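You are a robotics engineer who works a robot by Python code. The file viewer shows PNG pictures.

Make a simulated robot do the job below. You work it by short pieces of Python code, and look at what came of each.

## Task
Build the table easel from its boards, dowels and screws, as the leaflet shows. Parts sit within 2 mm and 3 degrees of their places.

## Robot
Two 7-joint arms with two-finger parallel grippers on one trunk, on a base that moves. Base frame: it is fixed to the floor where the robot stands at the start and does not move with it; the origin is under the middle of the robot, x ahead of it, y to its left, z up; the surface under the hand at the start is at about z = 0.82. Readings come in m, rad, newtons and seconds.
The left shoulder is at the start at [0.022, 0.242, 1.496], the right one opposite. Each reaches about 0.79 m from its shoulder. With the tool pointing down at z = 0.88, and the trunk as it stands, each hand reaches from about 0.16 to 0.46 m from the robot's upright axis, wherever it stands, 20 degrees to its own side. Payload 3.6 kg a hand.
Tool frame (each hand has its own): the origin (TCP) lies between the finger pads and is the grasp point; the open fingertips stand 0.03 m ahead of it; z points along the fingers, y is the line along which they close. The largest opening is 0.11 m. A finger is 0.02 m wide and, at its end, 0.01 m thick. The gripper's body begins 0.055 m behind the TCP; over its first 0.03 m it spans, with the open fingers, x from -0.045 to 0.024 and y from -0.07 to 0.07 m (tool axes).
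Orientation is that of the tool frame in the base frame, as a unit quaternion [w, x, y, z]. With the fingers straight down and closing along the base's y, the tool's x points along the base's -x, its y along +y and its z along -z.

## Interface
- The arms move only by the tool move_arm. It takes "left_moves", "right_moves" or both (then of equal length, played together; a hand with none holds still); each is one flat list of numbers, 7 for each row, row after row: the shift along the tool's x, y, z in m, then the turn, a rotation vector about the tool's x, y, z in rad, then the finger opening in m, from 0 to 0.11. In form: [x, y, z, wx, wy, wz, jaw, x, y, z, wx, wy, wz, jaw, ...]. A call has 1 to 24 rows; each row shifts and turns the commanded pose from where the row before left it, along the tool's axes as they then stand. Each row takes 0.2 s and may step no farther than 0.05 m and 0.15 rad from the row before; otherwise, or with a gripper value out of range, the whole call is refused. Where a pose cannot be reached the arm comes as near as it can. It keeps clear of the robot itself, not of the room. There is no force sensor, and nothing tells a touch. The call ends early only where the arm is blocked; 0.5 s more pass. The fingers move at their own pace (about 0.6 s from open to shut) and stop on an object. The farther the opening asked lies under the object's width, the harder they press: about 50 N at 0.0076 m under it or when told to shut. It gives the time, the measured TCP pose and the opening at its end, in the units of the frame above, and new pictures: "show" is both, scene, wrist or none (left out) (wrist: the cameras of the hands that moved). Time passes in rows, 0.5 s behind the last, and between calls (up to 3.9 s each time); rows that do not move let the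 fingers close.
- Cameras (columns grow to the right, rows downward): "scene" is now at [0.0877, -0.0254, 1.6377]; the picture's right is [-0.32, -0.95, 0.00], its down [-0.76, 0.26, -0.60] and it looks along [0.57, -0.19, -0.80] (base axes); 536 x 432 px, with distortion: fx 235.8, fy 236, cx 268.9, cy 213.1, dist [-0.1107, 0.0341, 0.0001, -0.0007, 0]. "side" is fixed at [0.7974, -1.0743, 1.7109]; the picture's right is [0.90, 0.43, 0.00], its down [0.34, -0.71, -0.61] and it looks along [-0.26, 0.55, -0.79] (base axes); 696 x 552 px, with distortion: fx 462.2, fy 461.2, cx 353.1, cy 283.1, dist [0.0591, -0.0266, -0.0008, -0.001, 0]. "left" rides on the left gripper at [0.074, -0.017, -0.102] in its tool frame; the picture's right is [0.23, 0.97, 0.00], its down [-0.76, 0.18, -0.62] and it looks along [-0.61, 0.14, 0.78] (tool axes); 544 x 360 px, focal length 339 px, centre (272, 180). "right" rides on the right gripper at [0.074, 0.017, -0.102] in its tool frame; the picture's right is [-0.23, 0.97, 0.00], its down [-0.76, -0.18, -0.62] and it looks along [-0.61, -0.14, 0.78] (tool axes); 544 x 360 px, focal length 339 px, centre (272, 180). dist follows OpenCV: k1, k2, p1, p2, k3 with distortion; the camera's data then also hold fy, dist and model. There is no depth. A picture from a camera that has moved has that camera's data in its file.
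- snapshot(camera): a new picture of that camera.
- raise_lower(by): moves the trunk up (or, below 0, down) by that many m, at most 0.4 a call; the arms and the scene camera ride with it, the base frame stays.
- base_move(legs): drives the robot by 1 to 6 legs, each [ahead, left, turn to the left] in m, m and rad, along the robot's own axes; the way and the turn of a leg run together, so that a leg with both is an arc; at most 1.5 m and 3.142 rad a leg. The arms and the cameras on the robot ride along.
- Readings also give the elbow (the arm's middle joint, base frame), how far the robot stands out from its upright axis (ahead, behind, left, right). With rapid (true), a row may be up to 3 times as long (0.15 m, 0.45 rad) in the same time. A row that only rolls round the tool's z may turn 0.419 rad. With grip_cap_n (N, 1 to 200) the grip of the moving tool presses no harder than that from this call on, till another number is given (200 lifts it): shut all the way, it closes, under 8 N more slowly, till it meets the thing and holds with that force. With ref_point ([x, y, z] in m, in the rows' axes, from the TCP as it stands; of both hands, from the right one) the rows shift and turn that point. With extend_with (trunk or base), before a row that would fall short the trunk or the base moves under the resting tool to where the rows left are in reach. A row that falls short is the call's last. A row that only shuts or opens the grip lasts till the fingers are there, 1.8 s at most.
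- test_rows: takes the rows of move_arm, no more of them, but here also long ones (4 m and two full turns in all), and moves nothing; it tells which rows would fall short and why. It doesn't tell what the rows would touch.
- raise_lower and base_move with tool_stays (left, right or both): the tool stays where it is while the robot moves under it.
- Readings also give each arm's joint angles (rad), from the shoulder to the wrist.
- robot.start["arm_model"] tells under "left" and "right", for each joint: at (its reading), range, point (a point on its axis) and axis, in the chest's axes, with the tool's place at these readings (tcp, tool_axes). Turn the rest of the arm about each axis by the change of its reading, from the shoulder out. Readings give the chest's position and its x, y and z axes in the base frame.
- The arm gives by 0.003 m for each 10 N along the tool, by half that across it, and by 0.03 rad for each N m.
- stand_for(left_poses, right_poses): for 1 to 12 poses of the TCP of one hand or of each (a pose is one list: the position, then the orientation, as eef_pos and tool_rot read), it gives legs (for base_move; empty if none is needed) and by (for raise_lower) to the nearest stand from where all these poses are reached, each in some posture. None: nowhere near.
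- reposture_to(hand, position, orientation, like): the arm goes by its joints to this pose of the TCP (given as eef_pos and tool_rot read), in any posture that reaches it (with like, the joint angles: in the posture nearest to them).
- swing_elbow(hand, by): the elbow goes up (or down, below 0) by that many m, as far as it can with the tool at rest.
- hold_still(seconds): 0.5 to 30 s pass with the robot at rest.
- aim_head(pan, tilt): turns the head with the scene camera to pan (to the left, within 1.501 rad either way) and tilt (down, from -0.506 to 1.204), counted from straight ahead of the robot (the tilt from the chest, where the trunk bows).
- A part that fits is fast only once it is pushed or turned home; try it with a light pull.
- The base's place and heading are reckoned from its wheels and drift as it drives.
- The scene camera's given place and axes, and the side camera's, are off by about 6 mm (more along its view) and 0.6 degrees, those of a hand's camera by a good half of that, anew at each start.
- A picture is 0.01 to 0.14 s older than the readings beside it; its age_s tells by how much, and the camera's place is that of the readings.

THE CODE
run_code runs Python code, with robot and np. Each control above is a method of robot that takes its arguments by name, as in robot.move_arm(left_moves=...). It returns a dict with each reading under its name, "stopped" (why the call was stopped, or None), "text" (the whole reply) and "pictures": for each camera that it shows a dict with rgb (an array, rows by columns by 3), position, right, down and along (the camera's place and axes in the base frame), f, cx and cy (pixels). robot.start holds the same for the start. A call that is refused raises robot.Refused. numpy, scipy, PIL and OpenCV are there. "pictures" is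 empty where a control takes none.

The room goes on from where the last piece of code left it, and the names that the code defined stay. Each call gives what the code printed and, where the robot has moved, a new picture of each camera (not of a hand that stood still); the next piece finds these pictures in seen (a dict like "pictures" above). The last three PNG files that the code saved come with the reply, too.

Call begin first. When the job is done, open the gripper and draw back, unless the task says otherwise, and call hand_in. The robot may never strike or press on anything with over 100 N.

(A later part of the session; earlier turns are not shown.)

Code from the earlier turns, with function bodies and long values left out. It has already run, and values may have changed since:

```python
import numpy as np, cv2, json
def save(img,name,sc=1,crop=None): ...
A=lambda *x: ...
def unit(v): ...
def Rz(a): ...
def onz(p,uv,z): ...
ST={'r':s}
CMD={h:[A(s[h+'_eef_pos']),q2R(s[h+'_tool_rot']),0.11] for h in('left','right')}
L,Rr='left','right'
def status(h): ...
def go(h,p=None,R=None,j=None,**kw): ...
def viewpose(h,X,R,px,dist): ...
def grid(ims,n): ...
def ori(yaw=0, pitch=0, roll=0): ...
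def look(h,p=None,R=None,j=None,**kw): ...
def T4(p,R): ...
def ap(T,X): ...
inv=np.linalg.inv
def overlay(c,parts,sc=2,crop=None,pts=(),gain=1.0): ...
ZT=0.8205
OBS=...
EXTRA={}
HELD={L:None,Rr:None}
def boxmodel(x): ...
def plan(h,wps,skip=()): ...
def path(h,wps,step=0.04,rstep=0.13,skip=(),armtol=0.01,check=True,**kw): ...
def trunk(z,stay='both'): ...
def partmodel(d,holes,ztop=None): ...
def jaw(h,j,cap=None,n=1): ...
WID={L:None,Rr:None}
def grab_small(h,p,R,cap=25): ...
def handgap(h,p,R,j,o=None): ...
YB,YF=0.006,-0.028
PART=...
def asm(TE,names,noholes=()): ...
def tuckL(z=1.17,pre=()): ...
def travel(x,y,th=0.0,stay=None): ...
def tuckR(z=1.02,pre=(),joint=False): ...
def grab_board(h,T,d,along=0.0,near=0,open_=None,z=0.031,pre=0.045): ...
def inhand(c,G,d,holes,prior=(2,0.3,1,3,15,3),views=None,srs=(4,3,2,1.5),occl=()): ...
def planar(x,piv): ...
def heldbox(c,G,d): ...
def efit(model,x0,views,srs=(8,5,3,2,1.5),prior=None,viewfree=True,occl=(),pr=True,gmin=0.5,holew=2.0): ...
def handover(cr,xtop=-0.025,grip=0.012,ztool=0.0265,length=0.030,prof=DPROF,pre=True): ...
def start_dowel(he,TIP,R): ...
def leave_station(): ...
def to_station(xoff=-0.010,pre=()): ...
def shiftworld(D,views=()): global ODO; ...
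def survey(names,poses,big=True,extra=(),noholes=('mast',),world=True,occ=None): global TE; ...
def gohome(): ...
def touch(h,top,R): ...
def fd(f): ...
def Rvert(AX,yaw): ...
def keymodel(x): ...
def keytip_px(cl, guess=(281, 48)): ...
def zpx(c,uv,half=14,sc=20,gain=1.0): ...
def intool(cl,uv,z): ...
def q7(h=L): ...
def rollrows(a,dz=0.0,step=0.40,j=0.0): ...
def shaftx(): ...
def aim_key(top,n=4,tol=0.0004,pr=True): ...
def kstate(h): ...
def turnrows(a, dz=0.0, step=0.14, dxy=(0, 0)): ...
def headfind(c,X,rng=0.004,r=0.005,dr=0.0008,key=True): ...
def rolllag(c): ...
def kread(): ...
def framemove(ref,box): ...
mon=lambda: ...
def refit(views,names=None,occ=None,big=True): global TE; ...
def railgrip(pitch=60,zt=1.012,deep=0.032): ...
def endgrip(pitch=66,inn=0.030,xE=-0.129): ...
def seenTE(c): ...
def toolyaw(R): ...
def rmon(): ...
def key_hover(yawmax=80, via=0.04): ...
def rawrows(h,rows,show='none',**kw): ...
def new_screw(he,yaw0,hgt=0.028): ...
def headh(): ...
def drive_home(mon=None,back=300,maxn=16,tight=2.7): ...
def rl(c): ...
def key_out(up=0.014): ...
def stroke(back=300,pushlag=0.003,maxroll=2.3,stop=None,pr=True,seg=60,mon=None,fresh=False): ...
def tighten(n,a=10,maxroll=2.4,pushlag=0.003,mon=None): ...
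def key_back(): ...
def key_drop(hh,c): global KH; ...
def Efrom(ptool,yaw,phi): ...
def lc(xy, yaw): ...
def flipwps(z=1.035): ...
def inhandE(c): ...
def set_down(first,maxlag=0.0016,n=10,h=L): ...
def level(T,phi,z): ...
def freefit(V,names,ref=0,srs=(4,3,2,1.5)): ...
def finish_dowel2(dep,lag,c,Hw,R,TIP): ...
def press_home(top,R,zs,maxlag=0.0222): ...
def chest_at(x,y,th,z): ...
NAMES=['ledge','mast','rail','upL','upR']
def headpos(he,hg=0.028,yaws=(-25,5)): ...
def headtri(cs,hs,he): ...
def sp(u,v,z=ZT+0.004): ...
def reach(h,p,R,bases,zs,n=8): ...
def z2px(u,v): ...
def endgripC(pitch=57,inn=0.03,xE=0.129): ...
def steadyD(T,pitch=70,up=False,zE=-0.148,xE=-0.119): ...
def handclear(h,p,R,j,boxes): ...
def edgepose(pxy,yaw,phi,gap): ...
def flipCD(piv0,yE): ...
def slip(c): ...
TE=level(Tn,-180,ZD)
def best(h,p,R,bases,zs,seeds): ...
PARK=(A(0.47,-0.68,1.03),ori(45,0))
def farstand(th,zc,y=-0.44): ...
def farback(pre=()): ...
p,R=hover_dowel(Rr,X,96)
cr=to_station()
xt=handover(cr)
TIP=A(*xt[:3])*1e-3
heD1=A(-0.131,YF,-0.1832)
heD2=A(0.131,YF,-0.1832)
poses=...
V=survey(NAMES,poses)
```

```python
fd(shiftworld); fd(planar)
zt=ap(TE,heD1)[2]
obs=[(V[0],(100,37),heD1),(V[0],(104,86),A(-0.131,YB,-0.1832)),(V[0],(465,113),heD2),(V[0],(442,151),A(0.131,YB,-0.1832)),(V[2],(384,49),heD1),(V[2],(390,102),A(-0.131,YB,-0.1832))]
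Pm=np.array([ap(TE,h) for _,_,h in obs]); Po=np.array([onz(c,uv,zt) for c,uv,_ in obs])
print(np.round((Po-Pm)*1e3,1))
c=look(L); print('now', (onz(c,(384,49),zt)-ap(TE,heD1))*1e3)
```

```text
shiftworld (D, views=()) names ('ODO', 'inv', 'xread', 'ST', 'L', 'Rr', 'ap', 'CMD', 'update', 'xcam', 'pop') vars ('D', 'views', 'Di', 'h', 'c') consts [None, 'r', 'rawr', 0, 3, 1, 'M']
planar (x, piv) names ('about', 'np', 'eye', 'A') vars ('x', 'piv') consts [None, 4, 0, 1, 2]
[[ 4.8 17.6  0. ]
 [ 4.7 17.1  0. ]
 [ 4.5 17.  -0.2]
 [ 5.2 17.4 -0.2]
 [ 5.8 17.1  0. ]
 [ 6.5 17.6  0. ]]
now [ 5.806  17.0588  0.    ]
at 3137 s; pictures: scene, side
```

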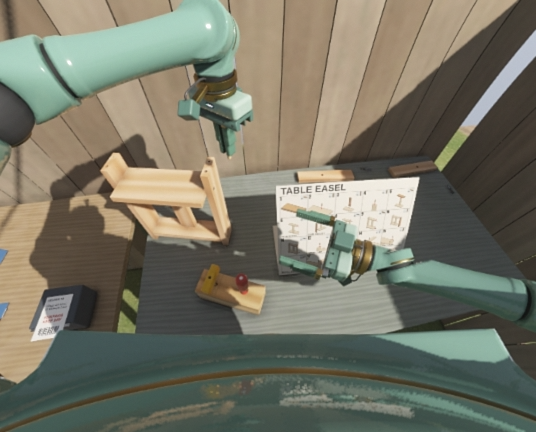

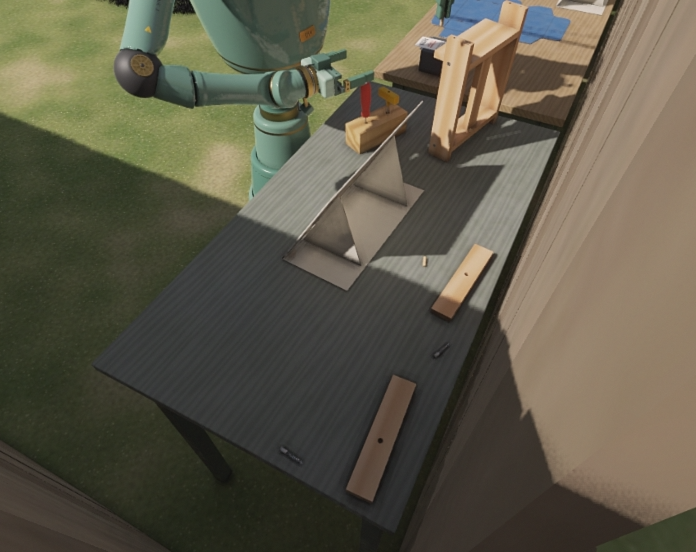

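```python
shiftworld(T4(A(0.0052,0.0173,0),np.eye(3)),V)
Po=np.array([onz(c,uv,zt) for c,uv,_ in obs]); print(np.round((Po-Pm)*1e3,1))
refit(V,NAMES,big=False); print(TE)
```

```text
[[-0.4  0.3  0. ]
 [-0.5 -0.2  0. ]
 [-0.7 -0.3 -0.2]
 [ 0.   0.1 -0.2]
 [ 0.6 -0.2  0. ]
 [ 1.3  0.3  0. ]]
fit n 712 med px 0.27 in 0.8 x [-0.41  0.01  0.31 -2.22  0.51  1.98] sd [0.39 0.37 0.25 1.31 1.35 1.09]
[[ 0.2717  0.9624 -0.0005  0.5776]
 [ 0.9624 -0.2717 -0.0015  0.2444]
 [-0.0016 -0.     -1.      0.9796]
 [ 0.      0.      0.      1.    ]]
at 3137 s; pictures: s.png
```

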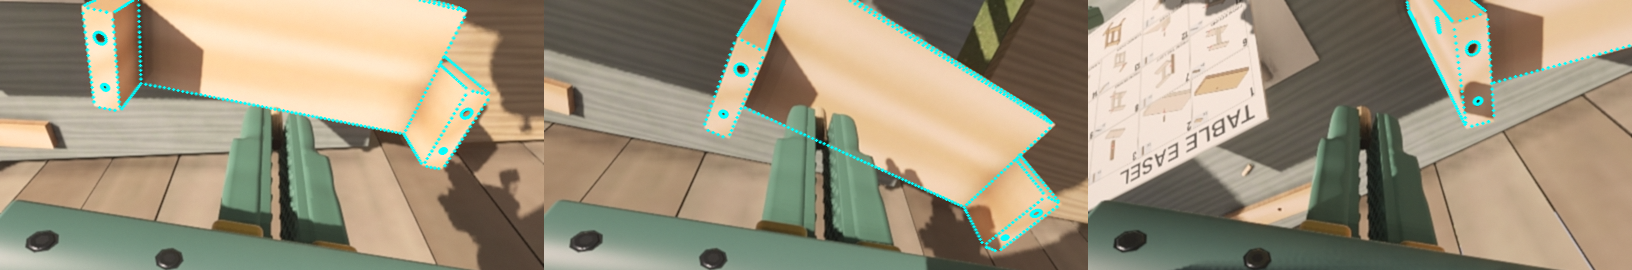

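```python
Rw=ori(-16,0)
dep,lag,c,Hw=start_dowel(heD1,TIP,Rw)
print(dep,lag)
```

```text
hole-tip mm [[-0.14, -0.39], [-0.01, -0.25]]
(depth, lag) mm [(-0.4, 0.4), (1.7, 0.3), (3.0, 1.0), (4.3, 1.8), (4.9, 3.1), (5.7, 4.3), (7.7, 4.3), (8.0, 6.0), (8.3, 7.7)] side [-0.1 -0.4]
0.008342733697629612 0.007659523823905001
at 3148 s; pictures: scene, left, side
```

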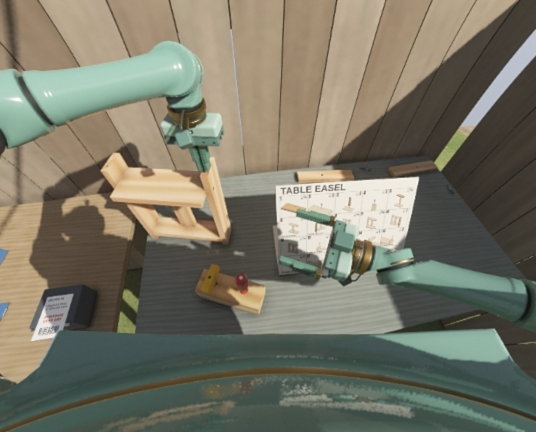

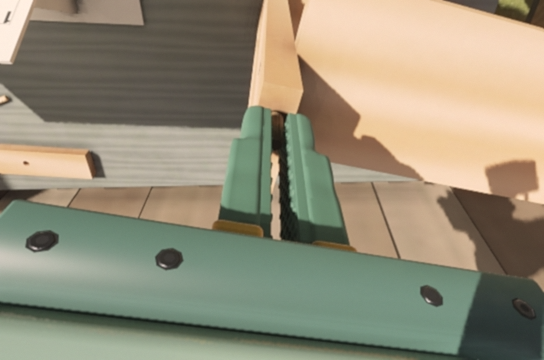

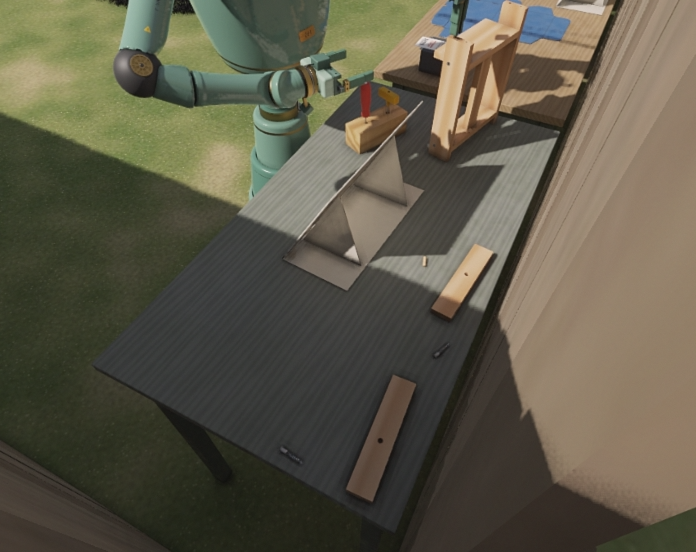

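```python
r=finish_dowel2(dep,lag,c,Hw,Rw,TIP)
print(r); status(L)
c=look(L)
```

```text
out/lag 25.5/0.3 22.4/0.2 21.6/2.4 21.6/5.4 21.3/8.1 19.7/9.5 17.7/10.5 16.5/12.3 15.1/13.9 13.9/15.7 13.1/17.9 10.1/17.9 9.8/20.6 8.7/20.7 side [-1.2 -0.6]
None
left t 3161.2 p [0.5149 0.1242 1.2134] err mm [-0.3887 -1.3425  0.9349] rot deg [-0.27 -0.18  0.3 ] w 0.0 q [ 1.65  0.55 -1.65  1.54  2.2  -1.84  1.48]
at 3162 s; pictures: scene, left, side
```

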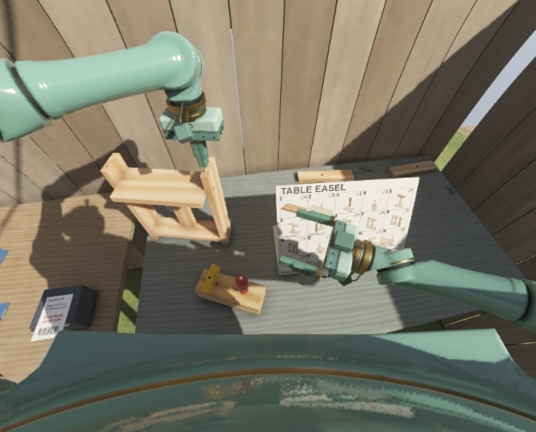

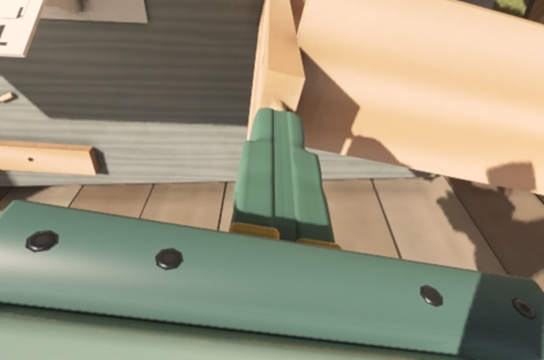

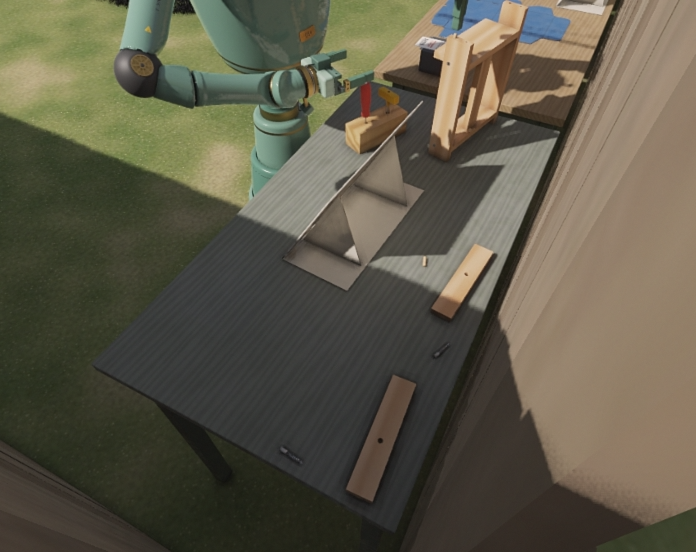

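```python
zd=touch(L,Hw+A(0,0,0.0105),Rw)
zs=touch(L,ap(TE,A(-0.131,-0.003,-0.1832)),Rw)
print(zd,zs,(zd-zs)*1e3)
```

```text
1.1734762353929575 1.1628452337547064 10.631001638251147
at 3173 s; pictures: scene, left, side
```

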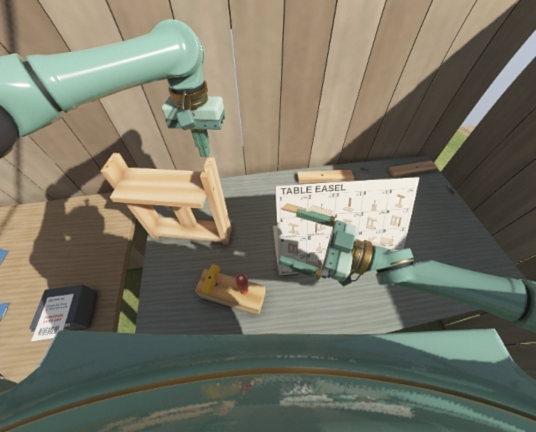

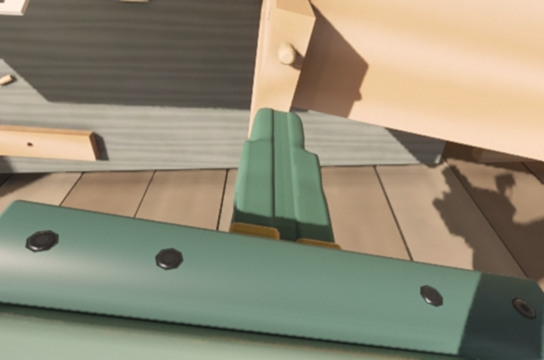

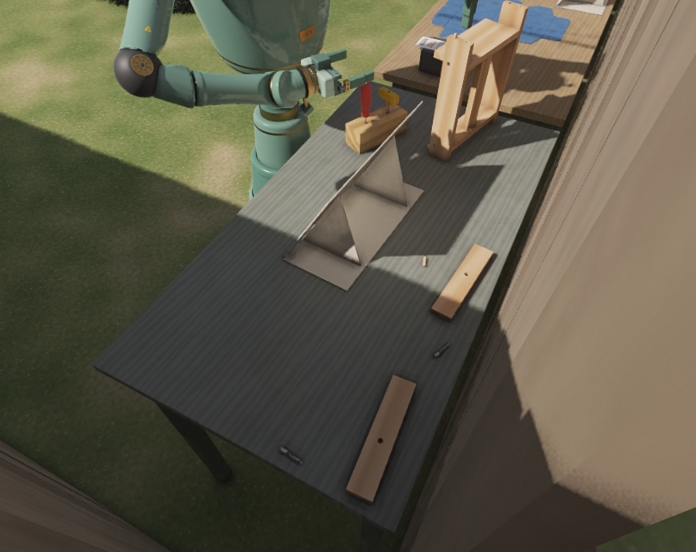

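```python
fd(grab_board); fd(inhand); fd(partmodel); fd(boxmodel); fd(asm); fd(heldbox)
tuckL(z=1.25,pre=[(A(0.50,0.13,1.26),Rw)])
leave_station()
farstand(0.8,1.24,y=-0.455)
c=look(Rr,A(0.62,-0.70,1.0),ori(50,0))
```

```text
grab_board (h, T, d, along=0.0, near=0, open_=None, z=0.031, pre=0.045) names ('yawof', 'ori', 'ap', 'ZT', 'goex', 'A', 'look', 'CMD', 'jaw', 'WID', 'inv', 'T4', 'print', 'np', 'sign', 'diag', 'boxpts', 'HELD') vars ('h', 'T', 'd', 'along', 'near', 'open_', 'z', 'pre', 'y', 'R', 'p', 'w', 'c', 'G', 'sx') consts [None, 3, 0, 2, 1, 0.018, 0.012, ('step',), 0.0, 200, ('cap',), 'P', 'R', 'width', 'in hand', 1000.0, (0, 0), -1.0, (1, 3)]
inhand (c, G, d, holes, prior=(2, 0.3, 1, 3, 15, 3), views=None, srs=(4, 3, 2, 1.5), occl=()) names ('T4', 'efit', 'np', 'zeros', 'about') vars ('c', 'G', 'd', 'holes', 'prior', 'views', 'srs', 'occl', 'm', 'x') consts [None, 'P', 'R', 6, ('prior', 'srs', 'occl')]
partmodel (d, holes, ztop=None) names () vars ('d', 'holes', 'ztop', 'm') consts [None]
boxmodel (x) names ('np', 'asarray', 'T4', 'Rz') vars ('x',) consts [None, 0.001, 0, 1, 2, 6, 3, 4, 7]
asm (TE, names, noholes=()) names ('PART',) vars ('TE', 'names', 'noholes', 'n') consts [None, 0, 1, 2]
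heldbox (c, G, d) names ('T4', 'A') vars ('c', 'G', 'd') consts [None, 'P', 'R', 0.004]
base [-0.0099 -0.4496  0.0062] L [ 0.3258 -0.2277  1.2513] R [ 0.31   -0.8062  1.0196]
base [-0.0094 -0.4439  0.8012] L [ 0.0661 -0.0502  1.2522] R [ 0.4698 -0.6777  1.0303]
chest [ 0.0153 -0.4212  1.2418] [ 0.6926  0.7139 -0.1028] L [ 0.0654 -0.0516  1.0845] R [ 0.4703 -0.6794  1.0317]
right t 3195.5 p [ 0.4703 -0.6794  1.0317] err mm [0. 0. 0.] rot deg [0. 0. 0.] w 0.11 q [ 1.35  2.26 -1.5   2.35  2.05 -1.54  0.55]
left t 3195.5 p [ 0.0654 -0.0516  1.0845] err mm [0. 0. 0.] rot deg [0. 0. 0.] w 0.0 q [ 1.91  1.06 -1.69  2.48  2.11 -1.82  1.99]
at 3197 s; pictures: scene, right, left, side
```

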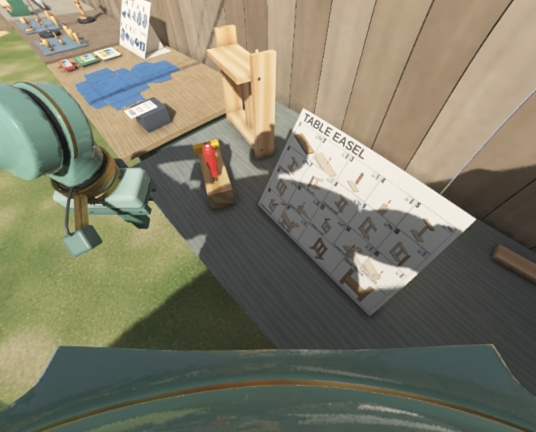

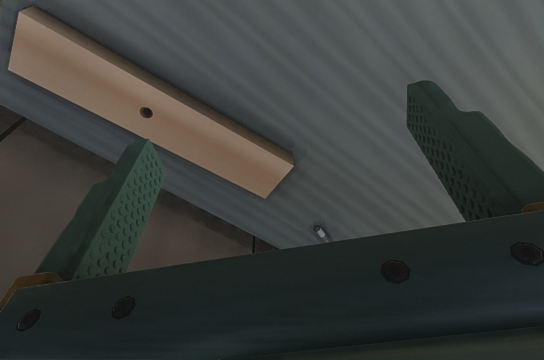

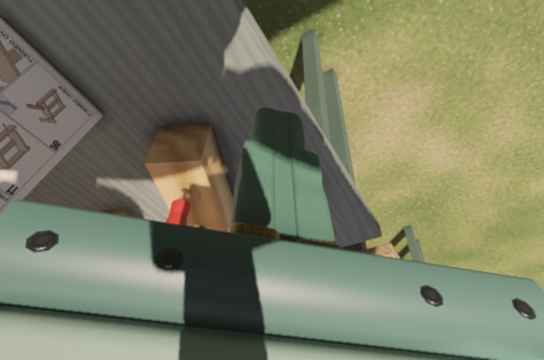

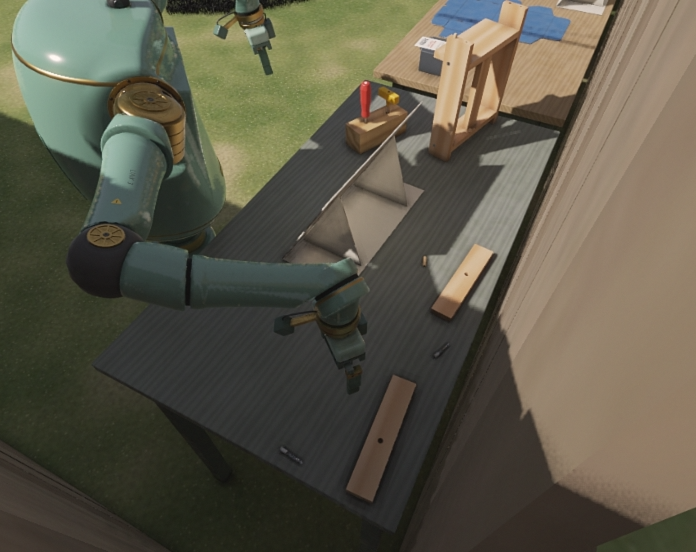

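```python
c1=c
f=np.array([onz(c1,uv,ZT+0.018) for uv in ((293,166),(265,198),(20,11),(9,68))]); print(np.round(f,3))
hole=onz(c1,(146,112),ZT+0.018)
fc=f.mean(0); fdir=unit((f[0]+f[1])-(f[2]+f[3])); fy=np.arctan2(fdir[1],fdir[0]); print(fc,np.degrees(fy),(hole-fc)@fdir)
c2=look(Rr,A(0.66,-0.70,1.0),ori(5,0))
def footfit(views,fc,fy,hx,free=True):
    def m(x):
        x=np.asarray(x)*1e-3
        T=T4(A(fc[0]+x[0],fc[1]+x[1],ZT+0.009),Rz(fy+x[2]))
        return [(T,A(DF[0]+x[3],DF[1]+x[4],0.018),[(A(hx+x[5],x[6],0.009),A(0,0,1.),0.0052)])]
    x=efit(m,np.zeros(7),views,srs=(8,5,3,2,1.5),prior=(8,8,60)+((4,3,4,2) if free else (0.2,0.2,0.3,0.2)))
    M=m(x); save(grid([overlay(v,M,sc=1) for v in views],2),'s.png')
    return M[0]
DF=A(0.236,0.049,0.018)
TF,dF,hF=footfit([c1,c2],fc,fy,(hole-fc)@fdir)
print(TF,dF,hF)
print('table back edge',[np.round(onz(c1,uv,ZT),3) for uv in ((0,105),(280,247))])
```

```text
[[ 0.699 -0.615  0.838]
 [ 0.748 -0.613  0.838]
 [ 0.711 -0.854  0.838]
 [ 0.76  -0.851  0.838]]
[ 0.7294 -0.7332  0.8385] 92.77816940920438 -0.017213450211314846
fit n 431 med px 0.12 in 1.0 x [ 0.82 -0.08  5.41  4.11  1.14  0.22  0.05] sd [0.43 0.4  1.37 0.37 0.14 0.16 0.14]
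[[-0.0539 -0.9985  0.      0.7302]
 [ 0.9985 -0.0539  0.     -0.7333]
 [ 0.      0.      1.      0.8295]
 [ 0.      0.      0.      1.    ]] [0.2401 0.0501 0.018 ] [(array([-0.017,  0.   ,  0.009]), array([0., 0., 1.]), 0.0052)]
table back edge [array([ 0.815, -0.858,  0.82 ]), array([ 0.815, -0.54 ,  0.82 ])]
at 3200 s; pictures: scene, right, side, s.png
```

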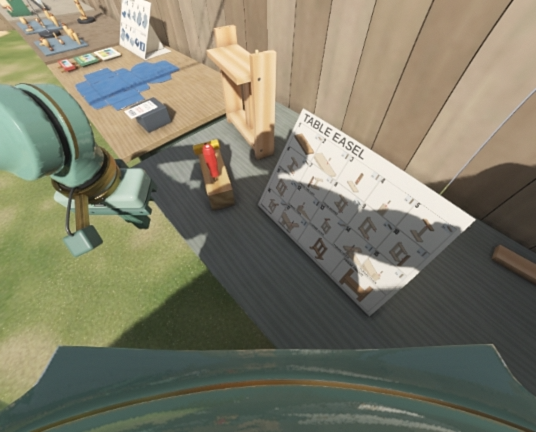

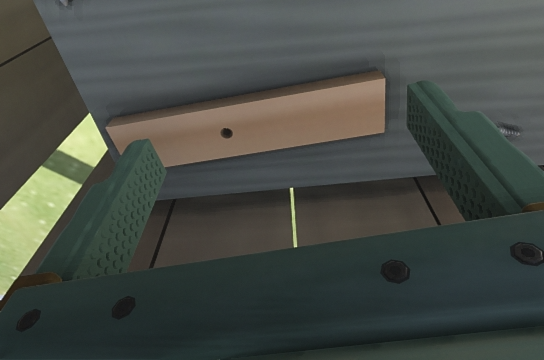

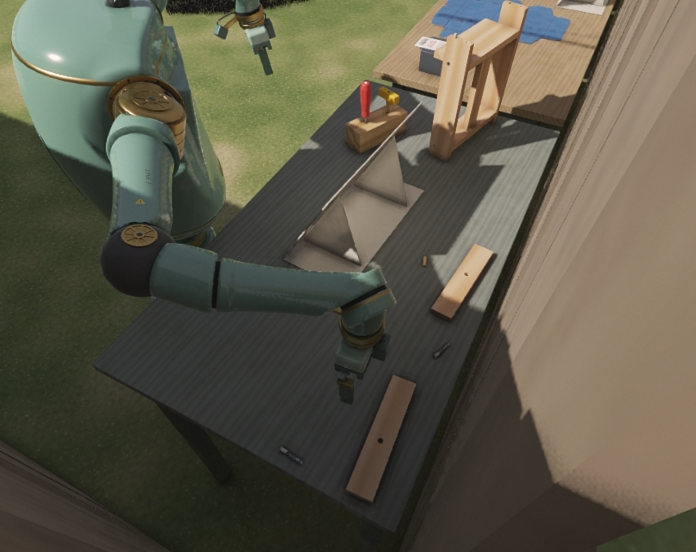

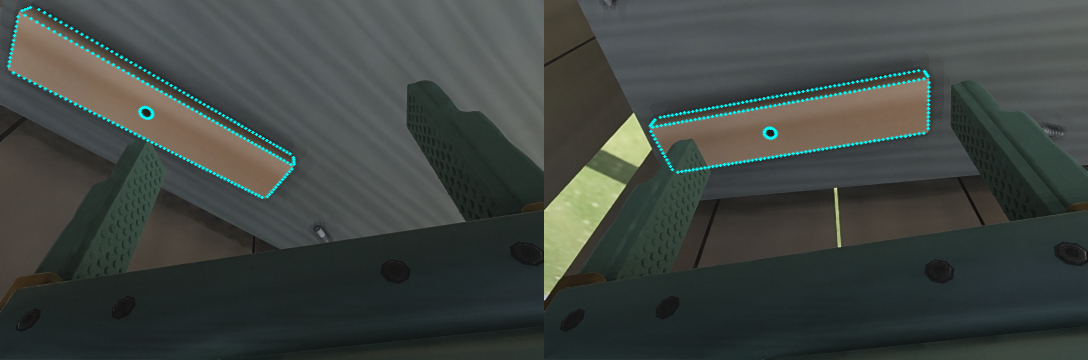

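```python
DF=A(0.240,0.050,0.018); hFoot=[(A(-0.017,0,0.009),A(0,0,1.),0.0052)]
for n,sx in (('footL',-1),('footR',1)):
    PART[n]=(T4(A(sx*0.131,-0.011,-0.1922),np.array([[0,-1.,0],[-1,0,0],[0,0,-1]])),DF,hFoot)
print(np.linalg.det(PART['footL'][0][:3,:3]))
OBS.pop('foot2')
g=ap(TF,A(0.04,0,0)); g[2]=ZT+0.031
Rf=ori(93,0)
plan(Rr,[(g+A(-0.02,0,0.08),Rf),(g+A(0,0,0.045),Rf),(g,Rf)],skip=('table',))
```

```text
1.0
hand {} arm {} q [ 1.15  1.32 -1.71  0.82  2.28 -1.2  -1.1 ] True | every row is in reach
at 3200 s; pictures: scene, side
```

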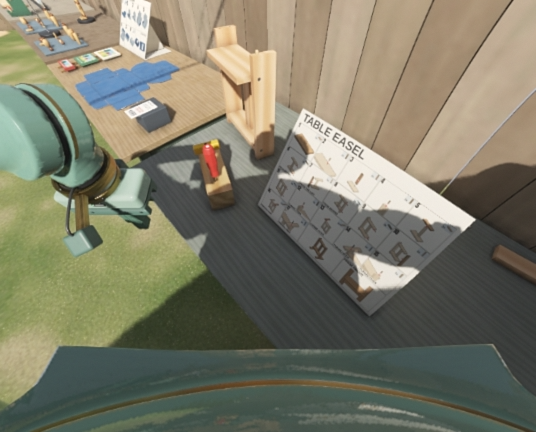

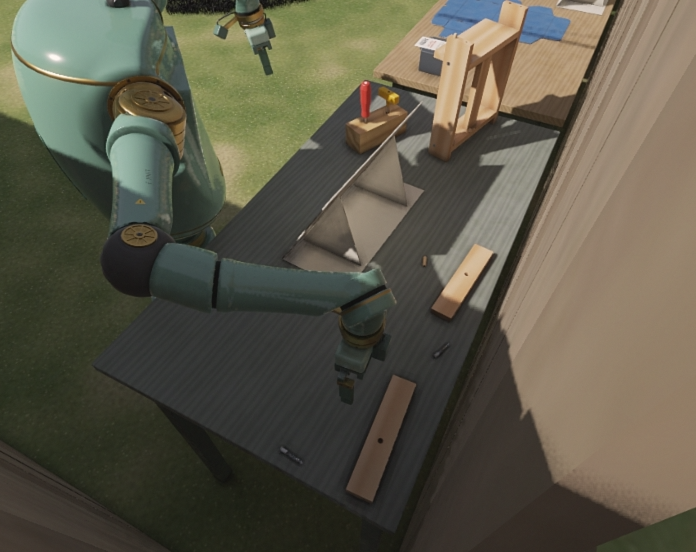

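```python
path(Rr,[(g+A(-0.02,0,0.08),Rf)],quiet=True)
GFr=grab_board(Rr,TF,DF,along=0.04,near=93)
print(GFr)
go(Rr,CMD[Rr][0]+A(0,0,0.03),step=0.015,quiet=True,skip=('table',))
path(Rr,[(A(0.66,-0.70,0.95),Rf),(PARK[0],ori(80,0))],quiet=True)
trunk(1.41,stay='right')
b=ST['r']['robot x, y, heading']
travel(b[0],b[1],0.0,stay='right')
c=look(Rr)
Rp=ori(90,0)
wps=[(A(0.30,-0.62,0.98),Rp),(A(0.215,-0.50,0.93),Rp),(A(0.215,-0.35,0.90),Rp),(A(0.215,-0.35,ZT+0.033),Rp)]
plan(Rr,wps,skip=('table',))
```

```text
width 0.0491 in hand [38.4339  0.1833 23.1794]
[[-1.      0.      0.      0.0384]
 [ 0.      1.      0.      0.    ]
 [ 0.      0.     -1.      0.0232]
 [ 0.      0.      0.      1.    ]]
chest [-0.0039 -0.442   1.4125] [ 0.6962  0.7176 -0.0207] L [ 0.0672 -0.051   1.2529] R [ 0.4697 -0.6847  1.0321]
base [-0.0088 -0.4491 -0.0048] L [ 0.3292 -0.23    1.253 ] R [ 0.4661 -0.688   1.0309]
hand {} arm {} q [ 0.76 -0.19 -1.94  1.14  1.22 -1.36  0.45] True | every row is in reach
at 3223 s; pictures: scene, right, left, side
```

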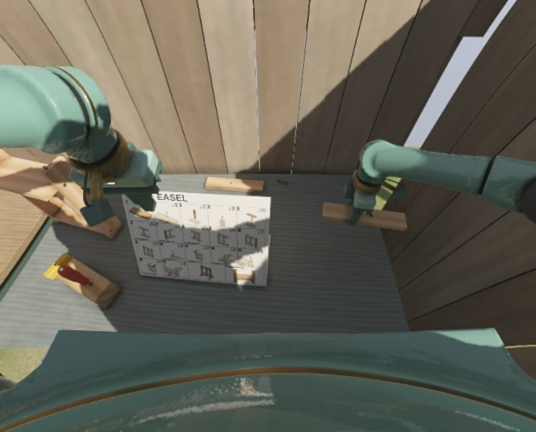

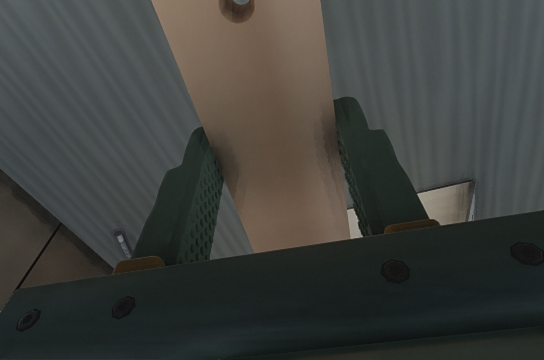

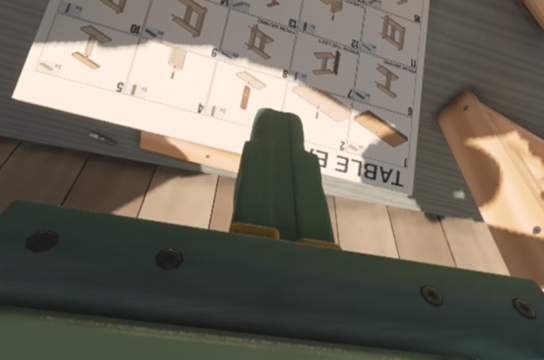

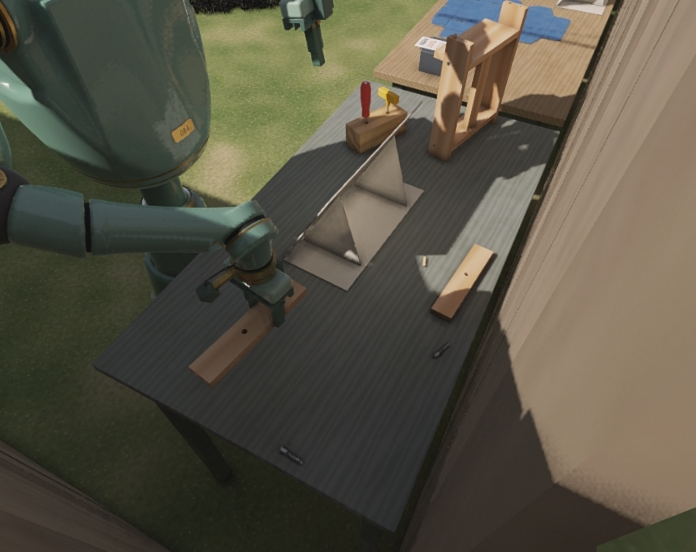

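```python
path(Rr,wps[:3],quiet=True)
go(Rr,A(0.215,-0.35,ZT+0.038),step=0.02,skip=('table',),quiet=True)
set_down(0.004,h=Rr)
c=look(Rr); Tst=T4(c['P'],c['R'])@GFr
go(Rr,CMD[Rr][0]+A(0,0,0.0015),check=False,quiet=True)
jaw(Rr,0.075); WID[Rr]=0; HELD[Rr]=None
go(Rr,CMD[Rr][0]+A(0,0,0.06),step=0.02,check=False,quiet=True)
tuckR(pre=[(A(0.22,-0.52,0.96),ori(70,0)),(A(0.27,-0.68,1.0),ori(30,0))])
print(Tst)
Rl=ori(-90,0)
fc=Tst[:3,3].copy()
pv=A(0.225,fc[1]+0.03,1.02)
wl=[(A(0.26,-0.25,1.17),ori(-45,0)),(pv,Rl)]
plan(L,wl)
```

```text
(sunk, lag) [(4.5, -0.5), (6.1, -0.6), (6.4, 0.6), (6.9, 1.6)]
[[-0.0014 -1.     -0.      0.2156]
 [ 1.     -0.0014 -0.0002 -0.3896]
 [ 0.0002 -0.      1.      0.8289]
 [ 0.      0.      0.      1.    ]]
hand {} arm {} q [ 1.13  0.51 -1.89  2.2   1.43 -1.69  0.77] True | every row is in reach
at 3236 s; pictures: scene, right, side
```

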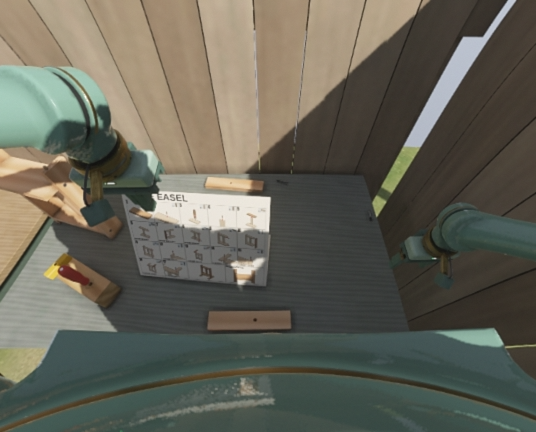

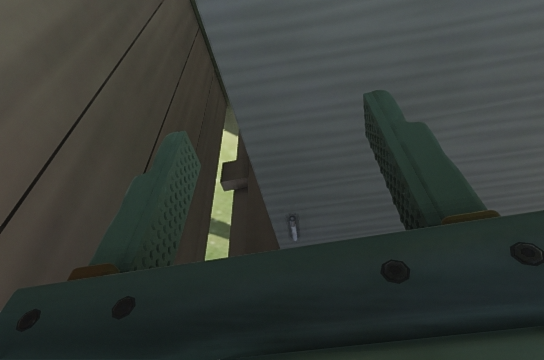

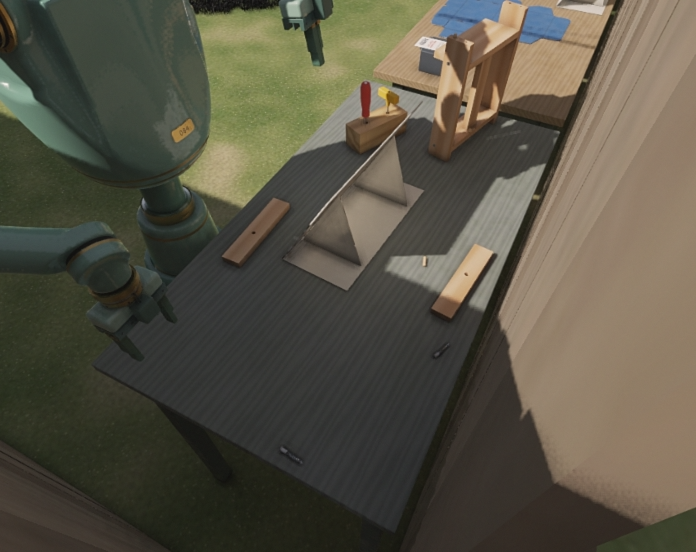

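```python
path(L,wl,quiet=True)
c1=look(L,j=0.075)
c2=look(L,A(0.222,fc[1]+0.02,0.95),Rl)
TF,dF,hF=footfit([c1,c2],fc,np.pi/2,-0.017,free=False); print(TF)
GF=grab_board(L,TF,DF,along=0.017,near=-90)
go(L,CMD[L][0]+A(0,0,0.04),step=0.015,quiet=True,skip=('table',))
cl=look(L)
print(GF)
r=inhand(cl,GF,DF,hFoot); print(r)
```

```text
fit n 221 med px 0.14 in 0.97 x [-0.73 -0.03  1.24  0.01  0.47  0.04  0.  ] sd [0.36 0.48 1.55 0.2  0.11 0.25 0.12]
[[-0.0012 -1.      0.      0.2149]
 [ 1.     -0.0012  0.     -0.3896]
 [ 0.      0.      1.      0.8295]
 [ 0.      0.      0.      1.    ]]
width 0.0498 in hand [-16.9715  -0.2262  22.3735]
[[ 1.      0.      0.     -0.017 ]
 [ 0.     -1.      0.      0.    ]
 [ 0.      0.     -1.      0.0224]
 [ 0.      0.      0.      1.    ]]
fit n 49 med px 0.08 in 0.98 x [-0.26  0.27 -0.31  0.29  0.23 -0.34] sd [0.38 0.09 0.38 2.97 7.26 1.8 ]
[[ 1.     -0.0003 -0.0002 -0.0172]
 [-0.0003 -1.      0.0003  0.0003]
 [-0.0002 -0.0003 -1.      0.0221]
 [ 0.      0.      0.      1.    ]]
at 3247 s; pictures: scene, left, side, s.png
```

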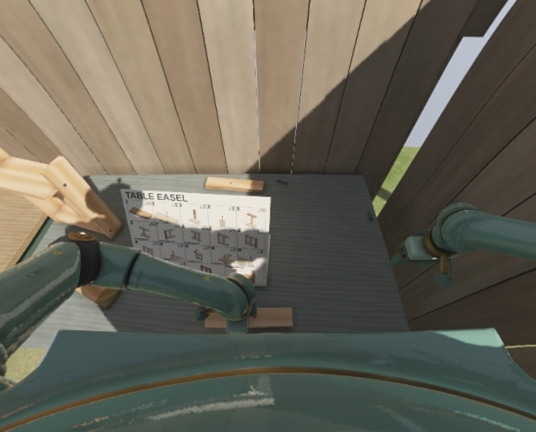

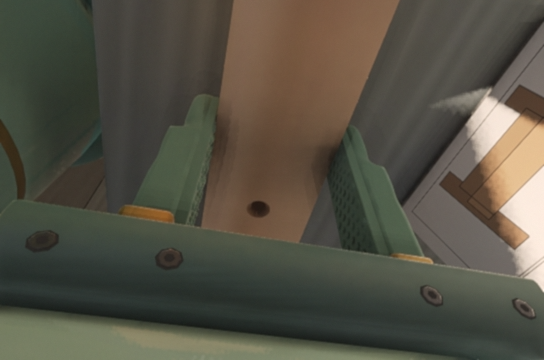

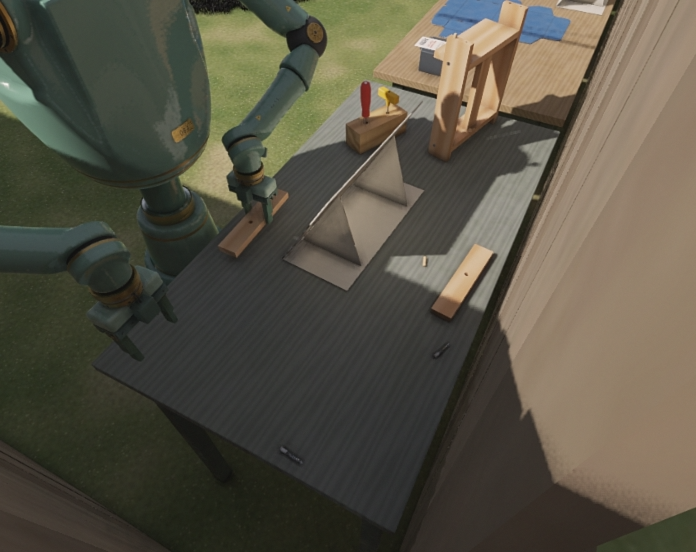

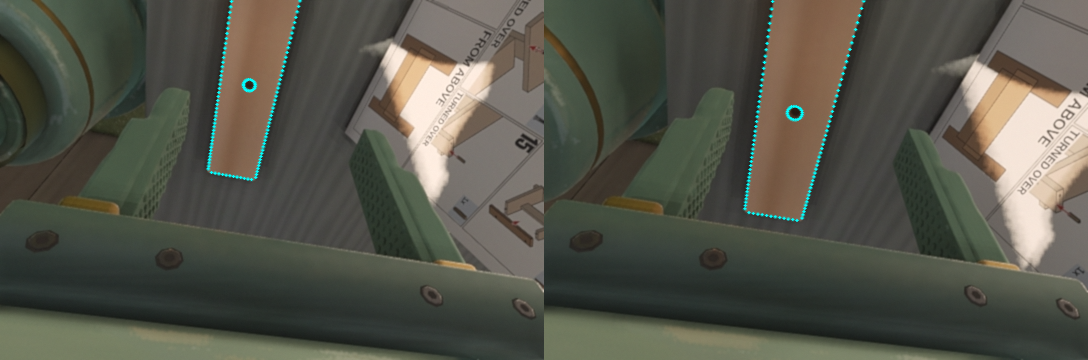

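```python
GF=r
path(L,[(A(0.225,-0.36,1.0),Rl),(A(0.26,-0.28,1.17),Rl),(A(0.33,-0.23,1.25),Rl)],quiet=True)
gohome()
go(L,A(0.41,0.13,1.27),ori(-40,0),quiet=True)
path(Rr,[(A(0.29,-0.22,1.05),ori(35,15)),(A(0.31,-0.08,1.10),ori(58,65)),(A(0.325,-0.02,1.10),ori(58,90))],quiet=True)
cr=look(Rr,j=0.11); cl=look(L)
Tb=T4(cl['P'],cl['R'])@GF
hU=[(A(0.017,0,-0.009),A(0,0,-1.),0.0045),(A(-0.017,0,-0.009),A(0,0,-1.),0.0038)]
save(overlay(cr,[(Tb,DF,hU)]),'a.png')
```

```text
base [-0.003   0.0679 -0.1708] L [0.3667 0.2301 1.2512] R [ 0.2561 -0.3443  1.0212]
at 3262 s; pictures: scene, right, left, side, a.png
```

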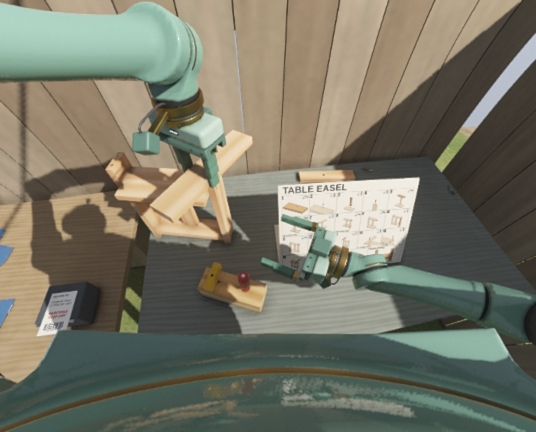

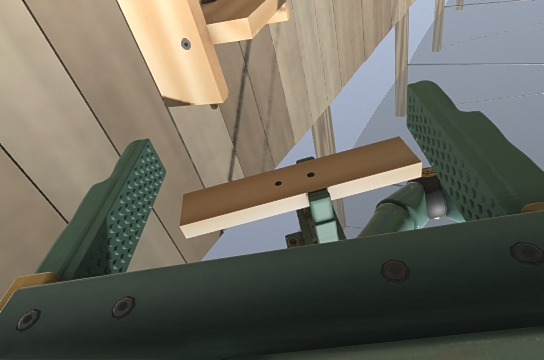

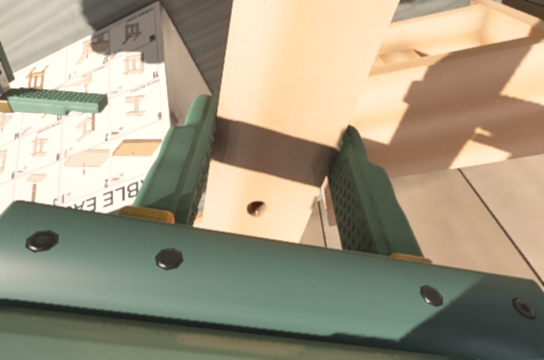

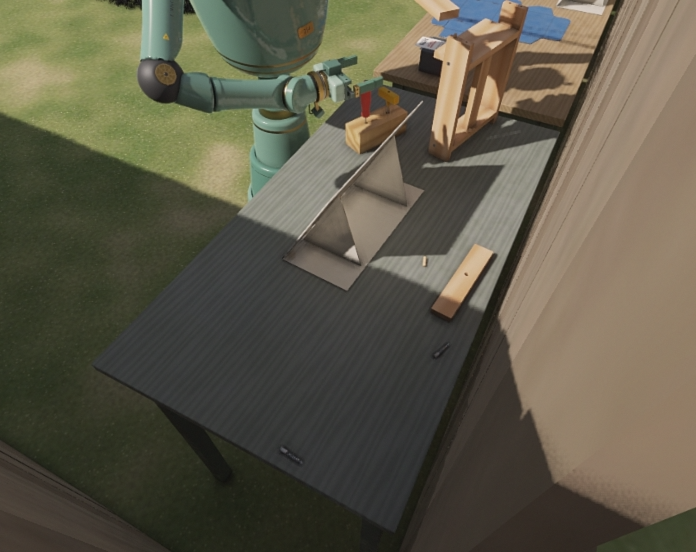

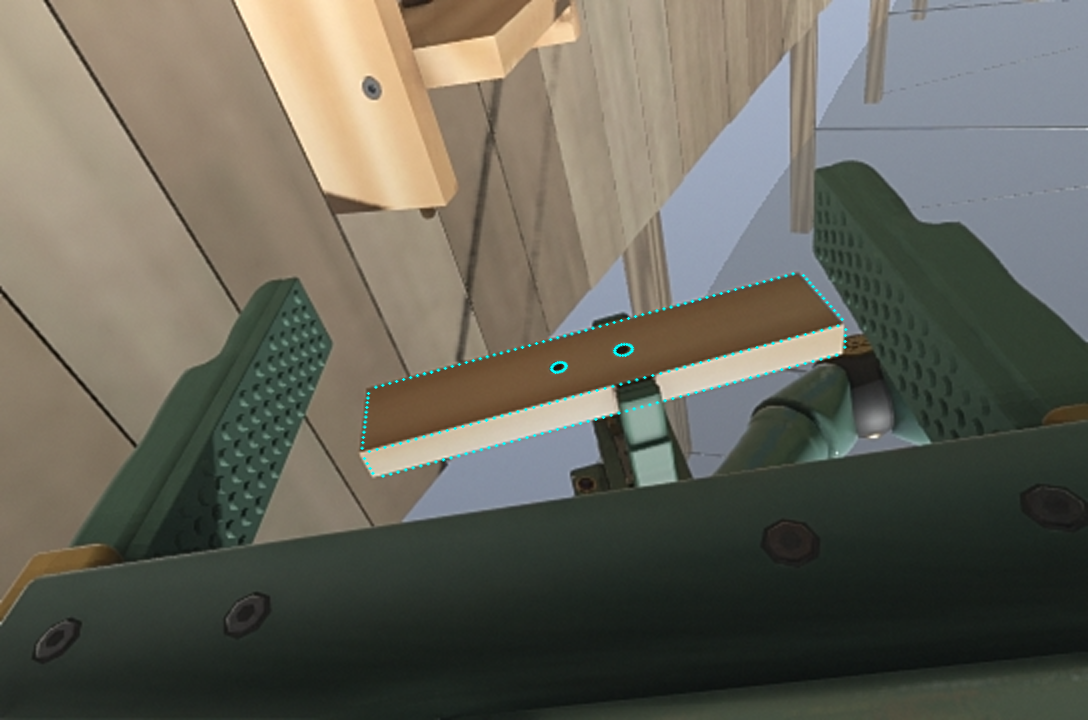

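```python
def heldextra():
    c=look(L); EXTRA['held']=(T4(c['P'],c['R'])@GF,DF)
def locate(views,pts,names=None,world=True):
    # pts: (view, px, point in E); planar correction from picked pixels, then edge fit
    Pm=np.array([ap(TE,h) for _,_,h in pts]); Po=np.array([onz(c,uv,p[2]) for (c,uv,_),p in zip(pts,Pm)])
    d=(Po-Pm).mean(0); d[2]=0; print('picked offset',np.round((Po-Pm)*1e3,1).tolist())
    shiftworld(T4(d,np.eye(3)),views)
def worldfit(views,names,grid_=(-15,0,15)):
    out=[]
    import io,contextlib
    m=lambda x: asm(planar(x,TE[:3,3])@TE,names,('mast',))
    for gx in grid_:
        for gy in grid_:
            buf=io.StringIO()
            try:
                x=efit(m,A(gx,gy,0.),views,srs=(10,6,4,3),prior=(30,30,30),viewfree=False,pr=False)
                with contextlib.redirect_stdout(buf): x=efit(m,x,views,srs=(3,2),prior=(30,30,30),viewfree=False)
            except Exception as ex: continue
            t=buf.getvalue().split(); n=int(t[2]); inl=float(t[7])
            out.append((n*inl,np.round(x,1)))
    out.sort(key=lambda a:-a[0]); print([(round(a),b.tolist()) for a,b in out[:5]])
    shiftworld(planar(out[0][1],TE[:3,3]),views)
    return out[0][1]
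heldextra()
Xd=ap(TE,A(-0.131,-0.011,-0.165))
Ra=ori(60,62); Rb=ori(28,62)
pa=viewpose(Rr,Xd,Ra,(275,90),0.27); pb=viewpose(Rr,Xd,Rb,(275,90),0.30)
print(pa,pb)
plan(Rr,[(pb,Rb)]); plan(Rr,[(pa,Ra)])
print(handgap(Rr,pb,Rb,0.11),handgap(Rr,pa,Ra,0.11))
```

```text
[ 0.4533 -0.0004  1.186 ] [0.3731 0.0478 1.1885]
hand {} arm {} q [ 0.15  0.03 -0.77  2.26  0.39 -1.49  0.6 ] True | every row is in reach
hand {} arm {} q [ 1.52  0.61 -1.92  1.85  1.02 -0.17  0.49] True | every row is in reach
0.04879625309275234 0.0688138914805358
at 3263 s; pictures: scene, side
```

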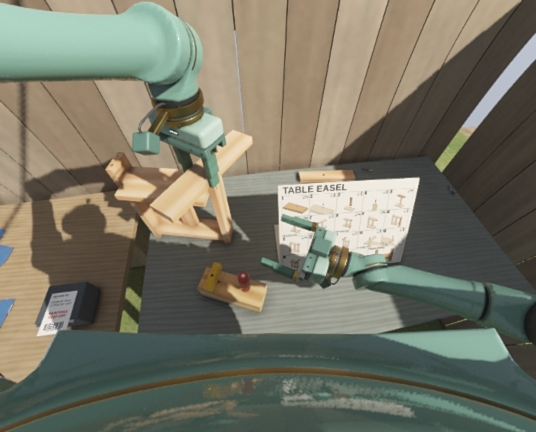

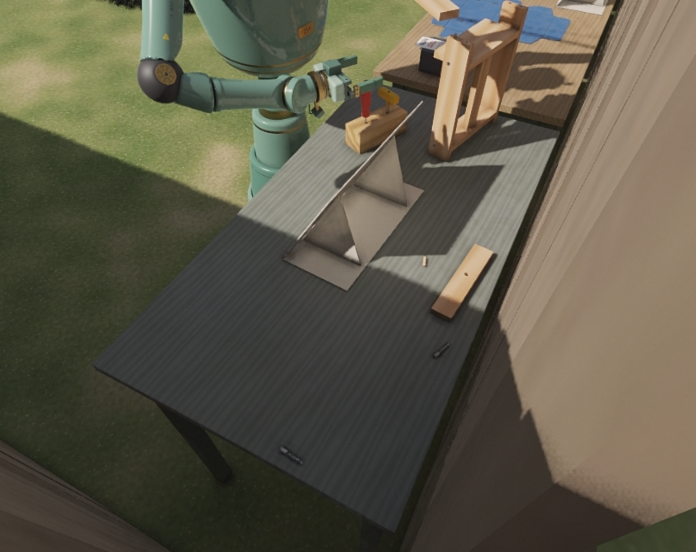

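```python
EXTRA.pop('held')
def footgoal(name,gap):
    T=TE@PART[name][0]; T=T.copy()
    y=np.arctan2(T[1,0],T[0,0]); T=T4(T[:3,3]+A(0,0,gap),Rz(y))
    Tt=T@inv(GF); return Tt[:3,3],Tt[:3,:3]
p,R=footgoal('footL',0.06); print(p,toolyaw(R))
go(L,p,R,quiet=True)
heldextra()
VF=[(pa,Ra),(pb,Rb)]
V=[look(Rr,*v) for v in VF]
cl=look(L); EXTRA.pop('held')
for v in V: v['occ']=[heldbox(cl,GF,DF)]
cl['occ']=[heldbox(cl,GF,DF)]
x=worldfit(V+[cl],NAMES)
save(grid([overlay(v,asm(TE,NAMES),sc=1) for v in V+[cl]],2),'s.png')
```

```text
[0.5148 0.126  1.2541] -15.784775611854307
[(360, [-2.6, 4.0, 8.4]), (360, [-2.6, 4.0, 8.4]), (360, [-2.6, 4.0, 8.4]), (360, [-2.6, 4.0, 8.4]), (360, [-2.6, 4.0, 8.4])]
at 3269 s; pictures: scene, right, left, side, s.png
```

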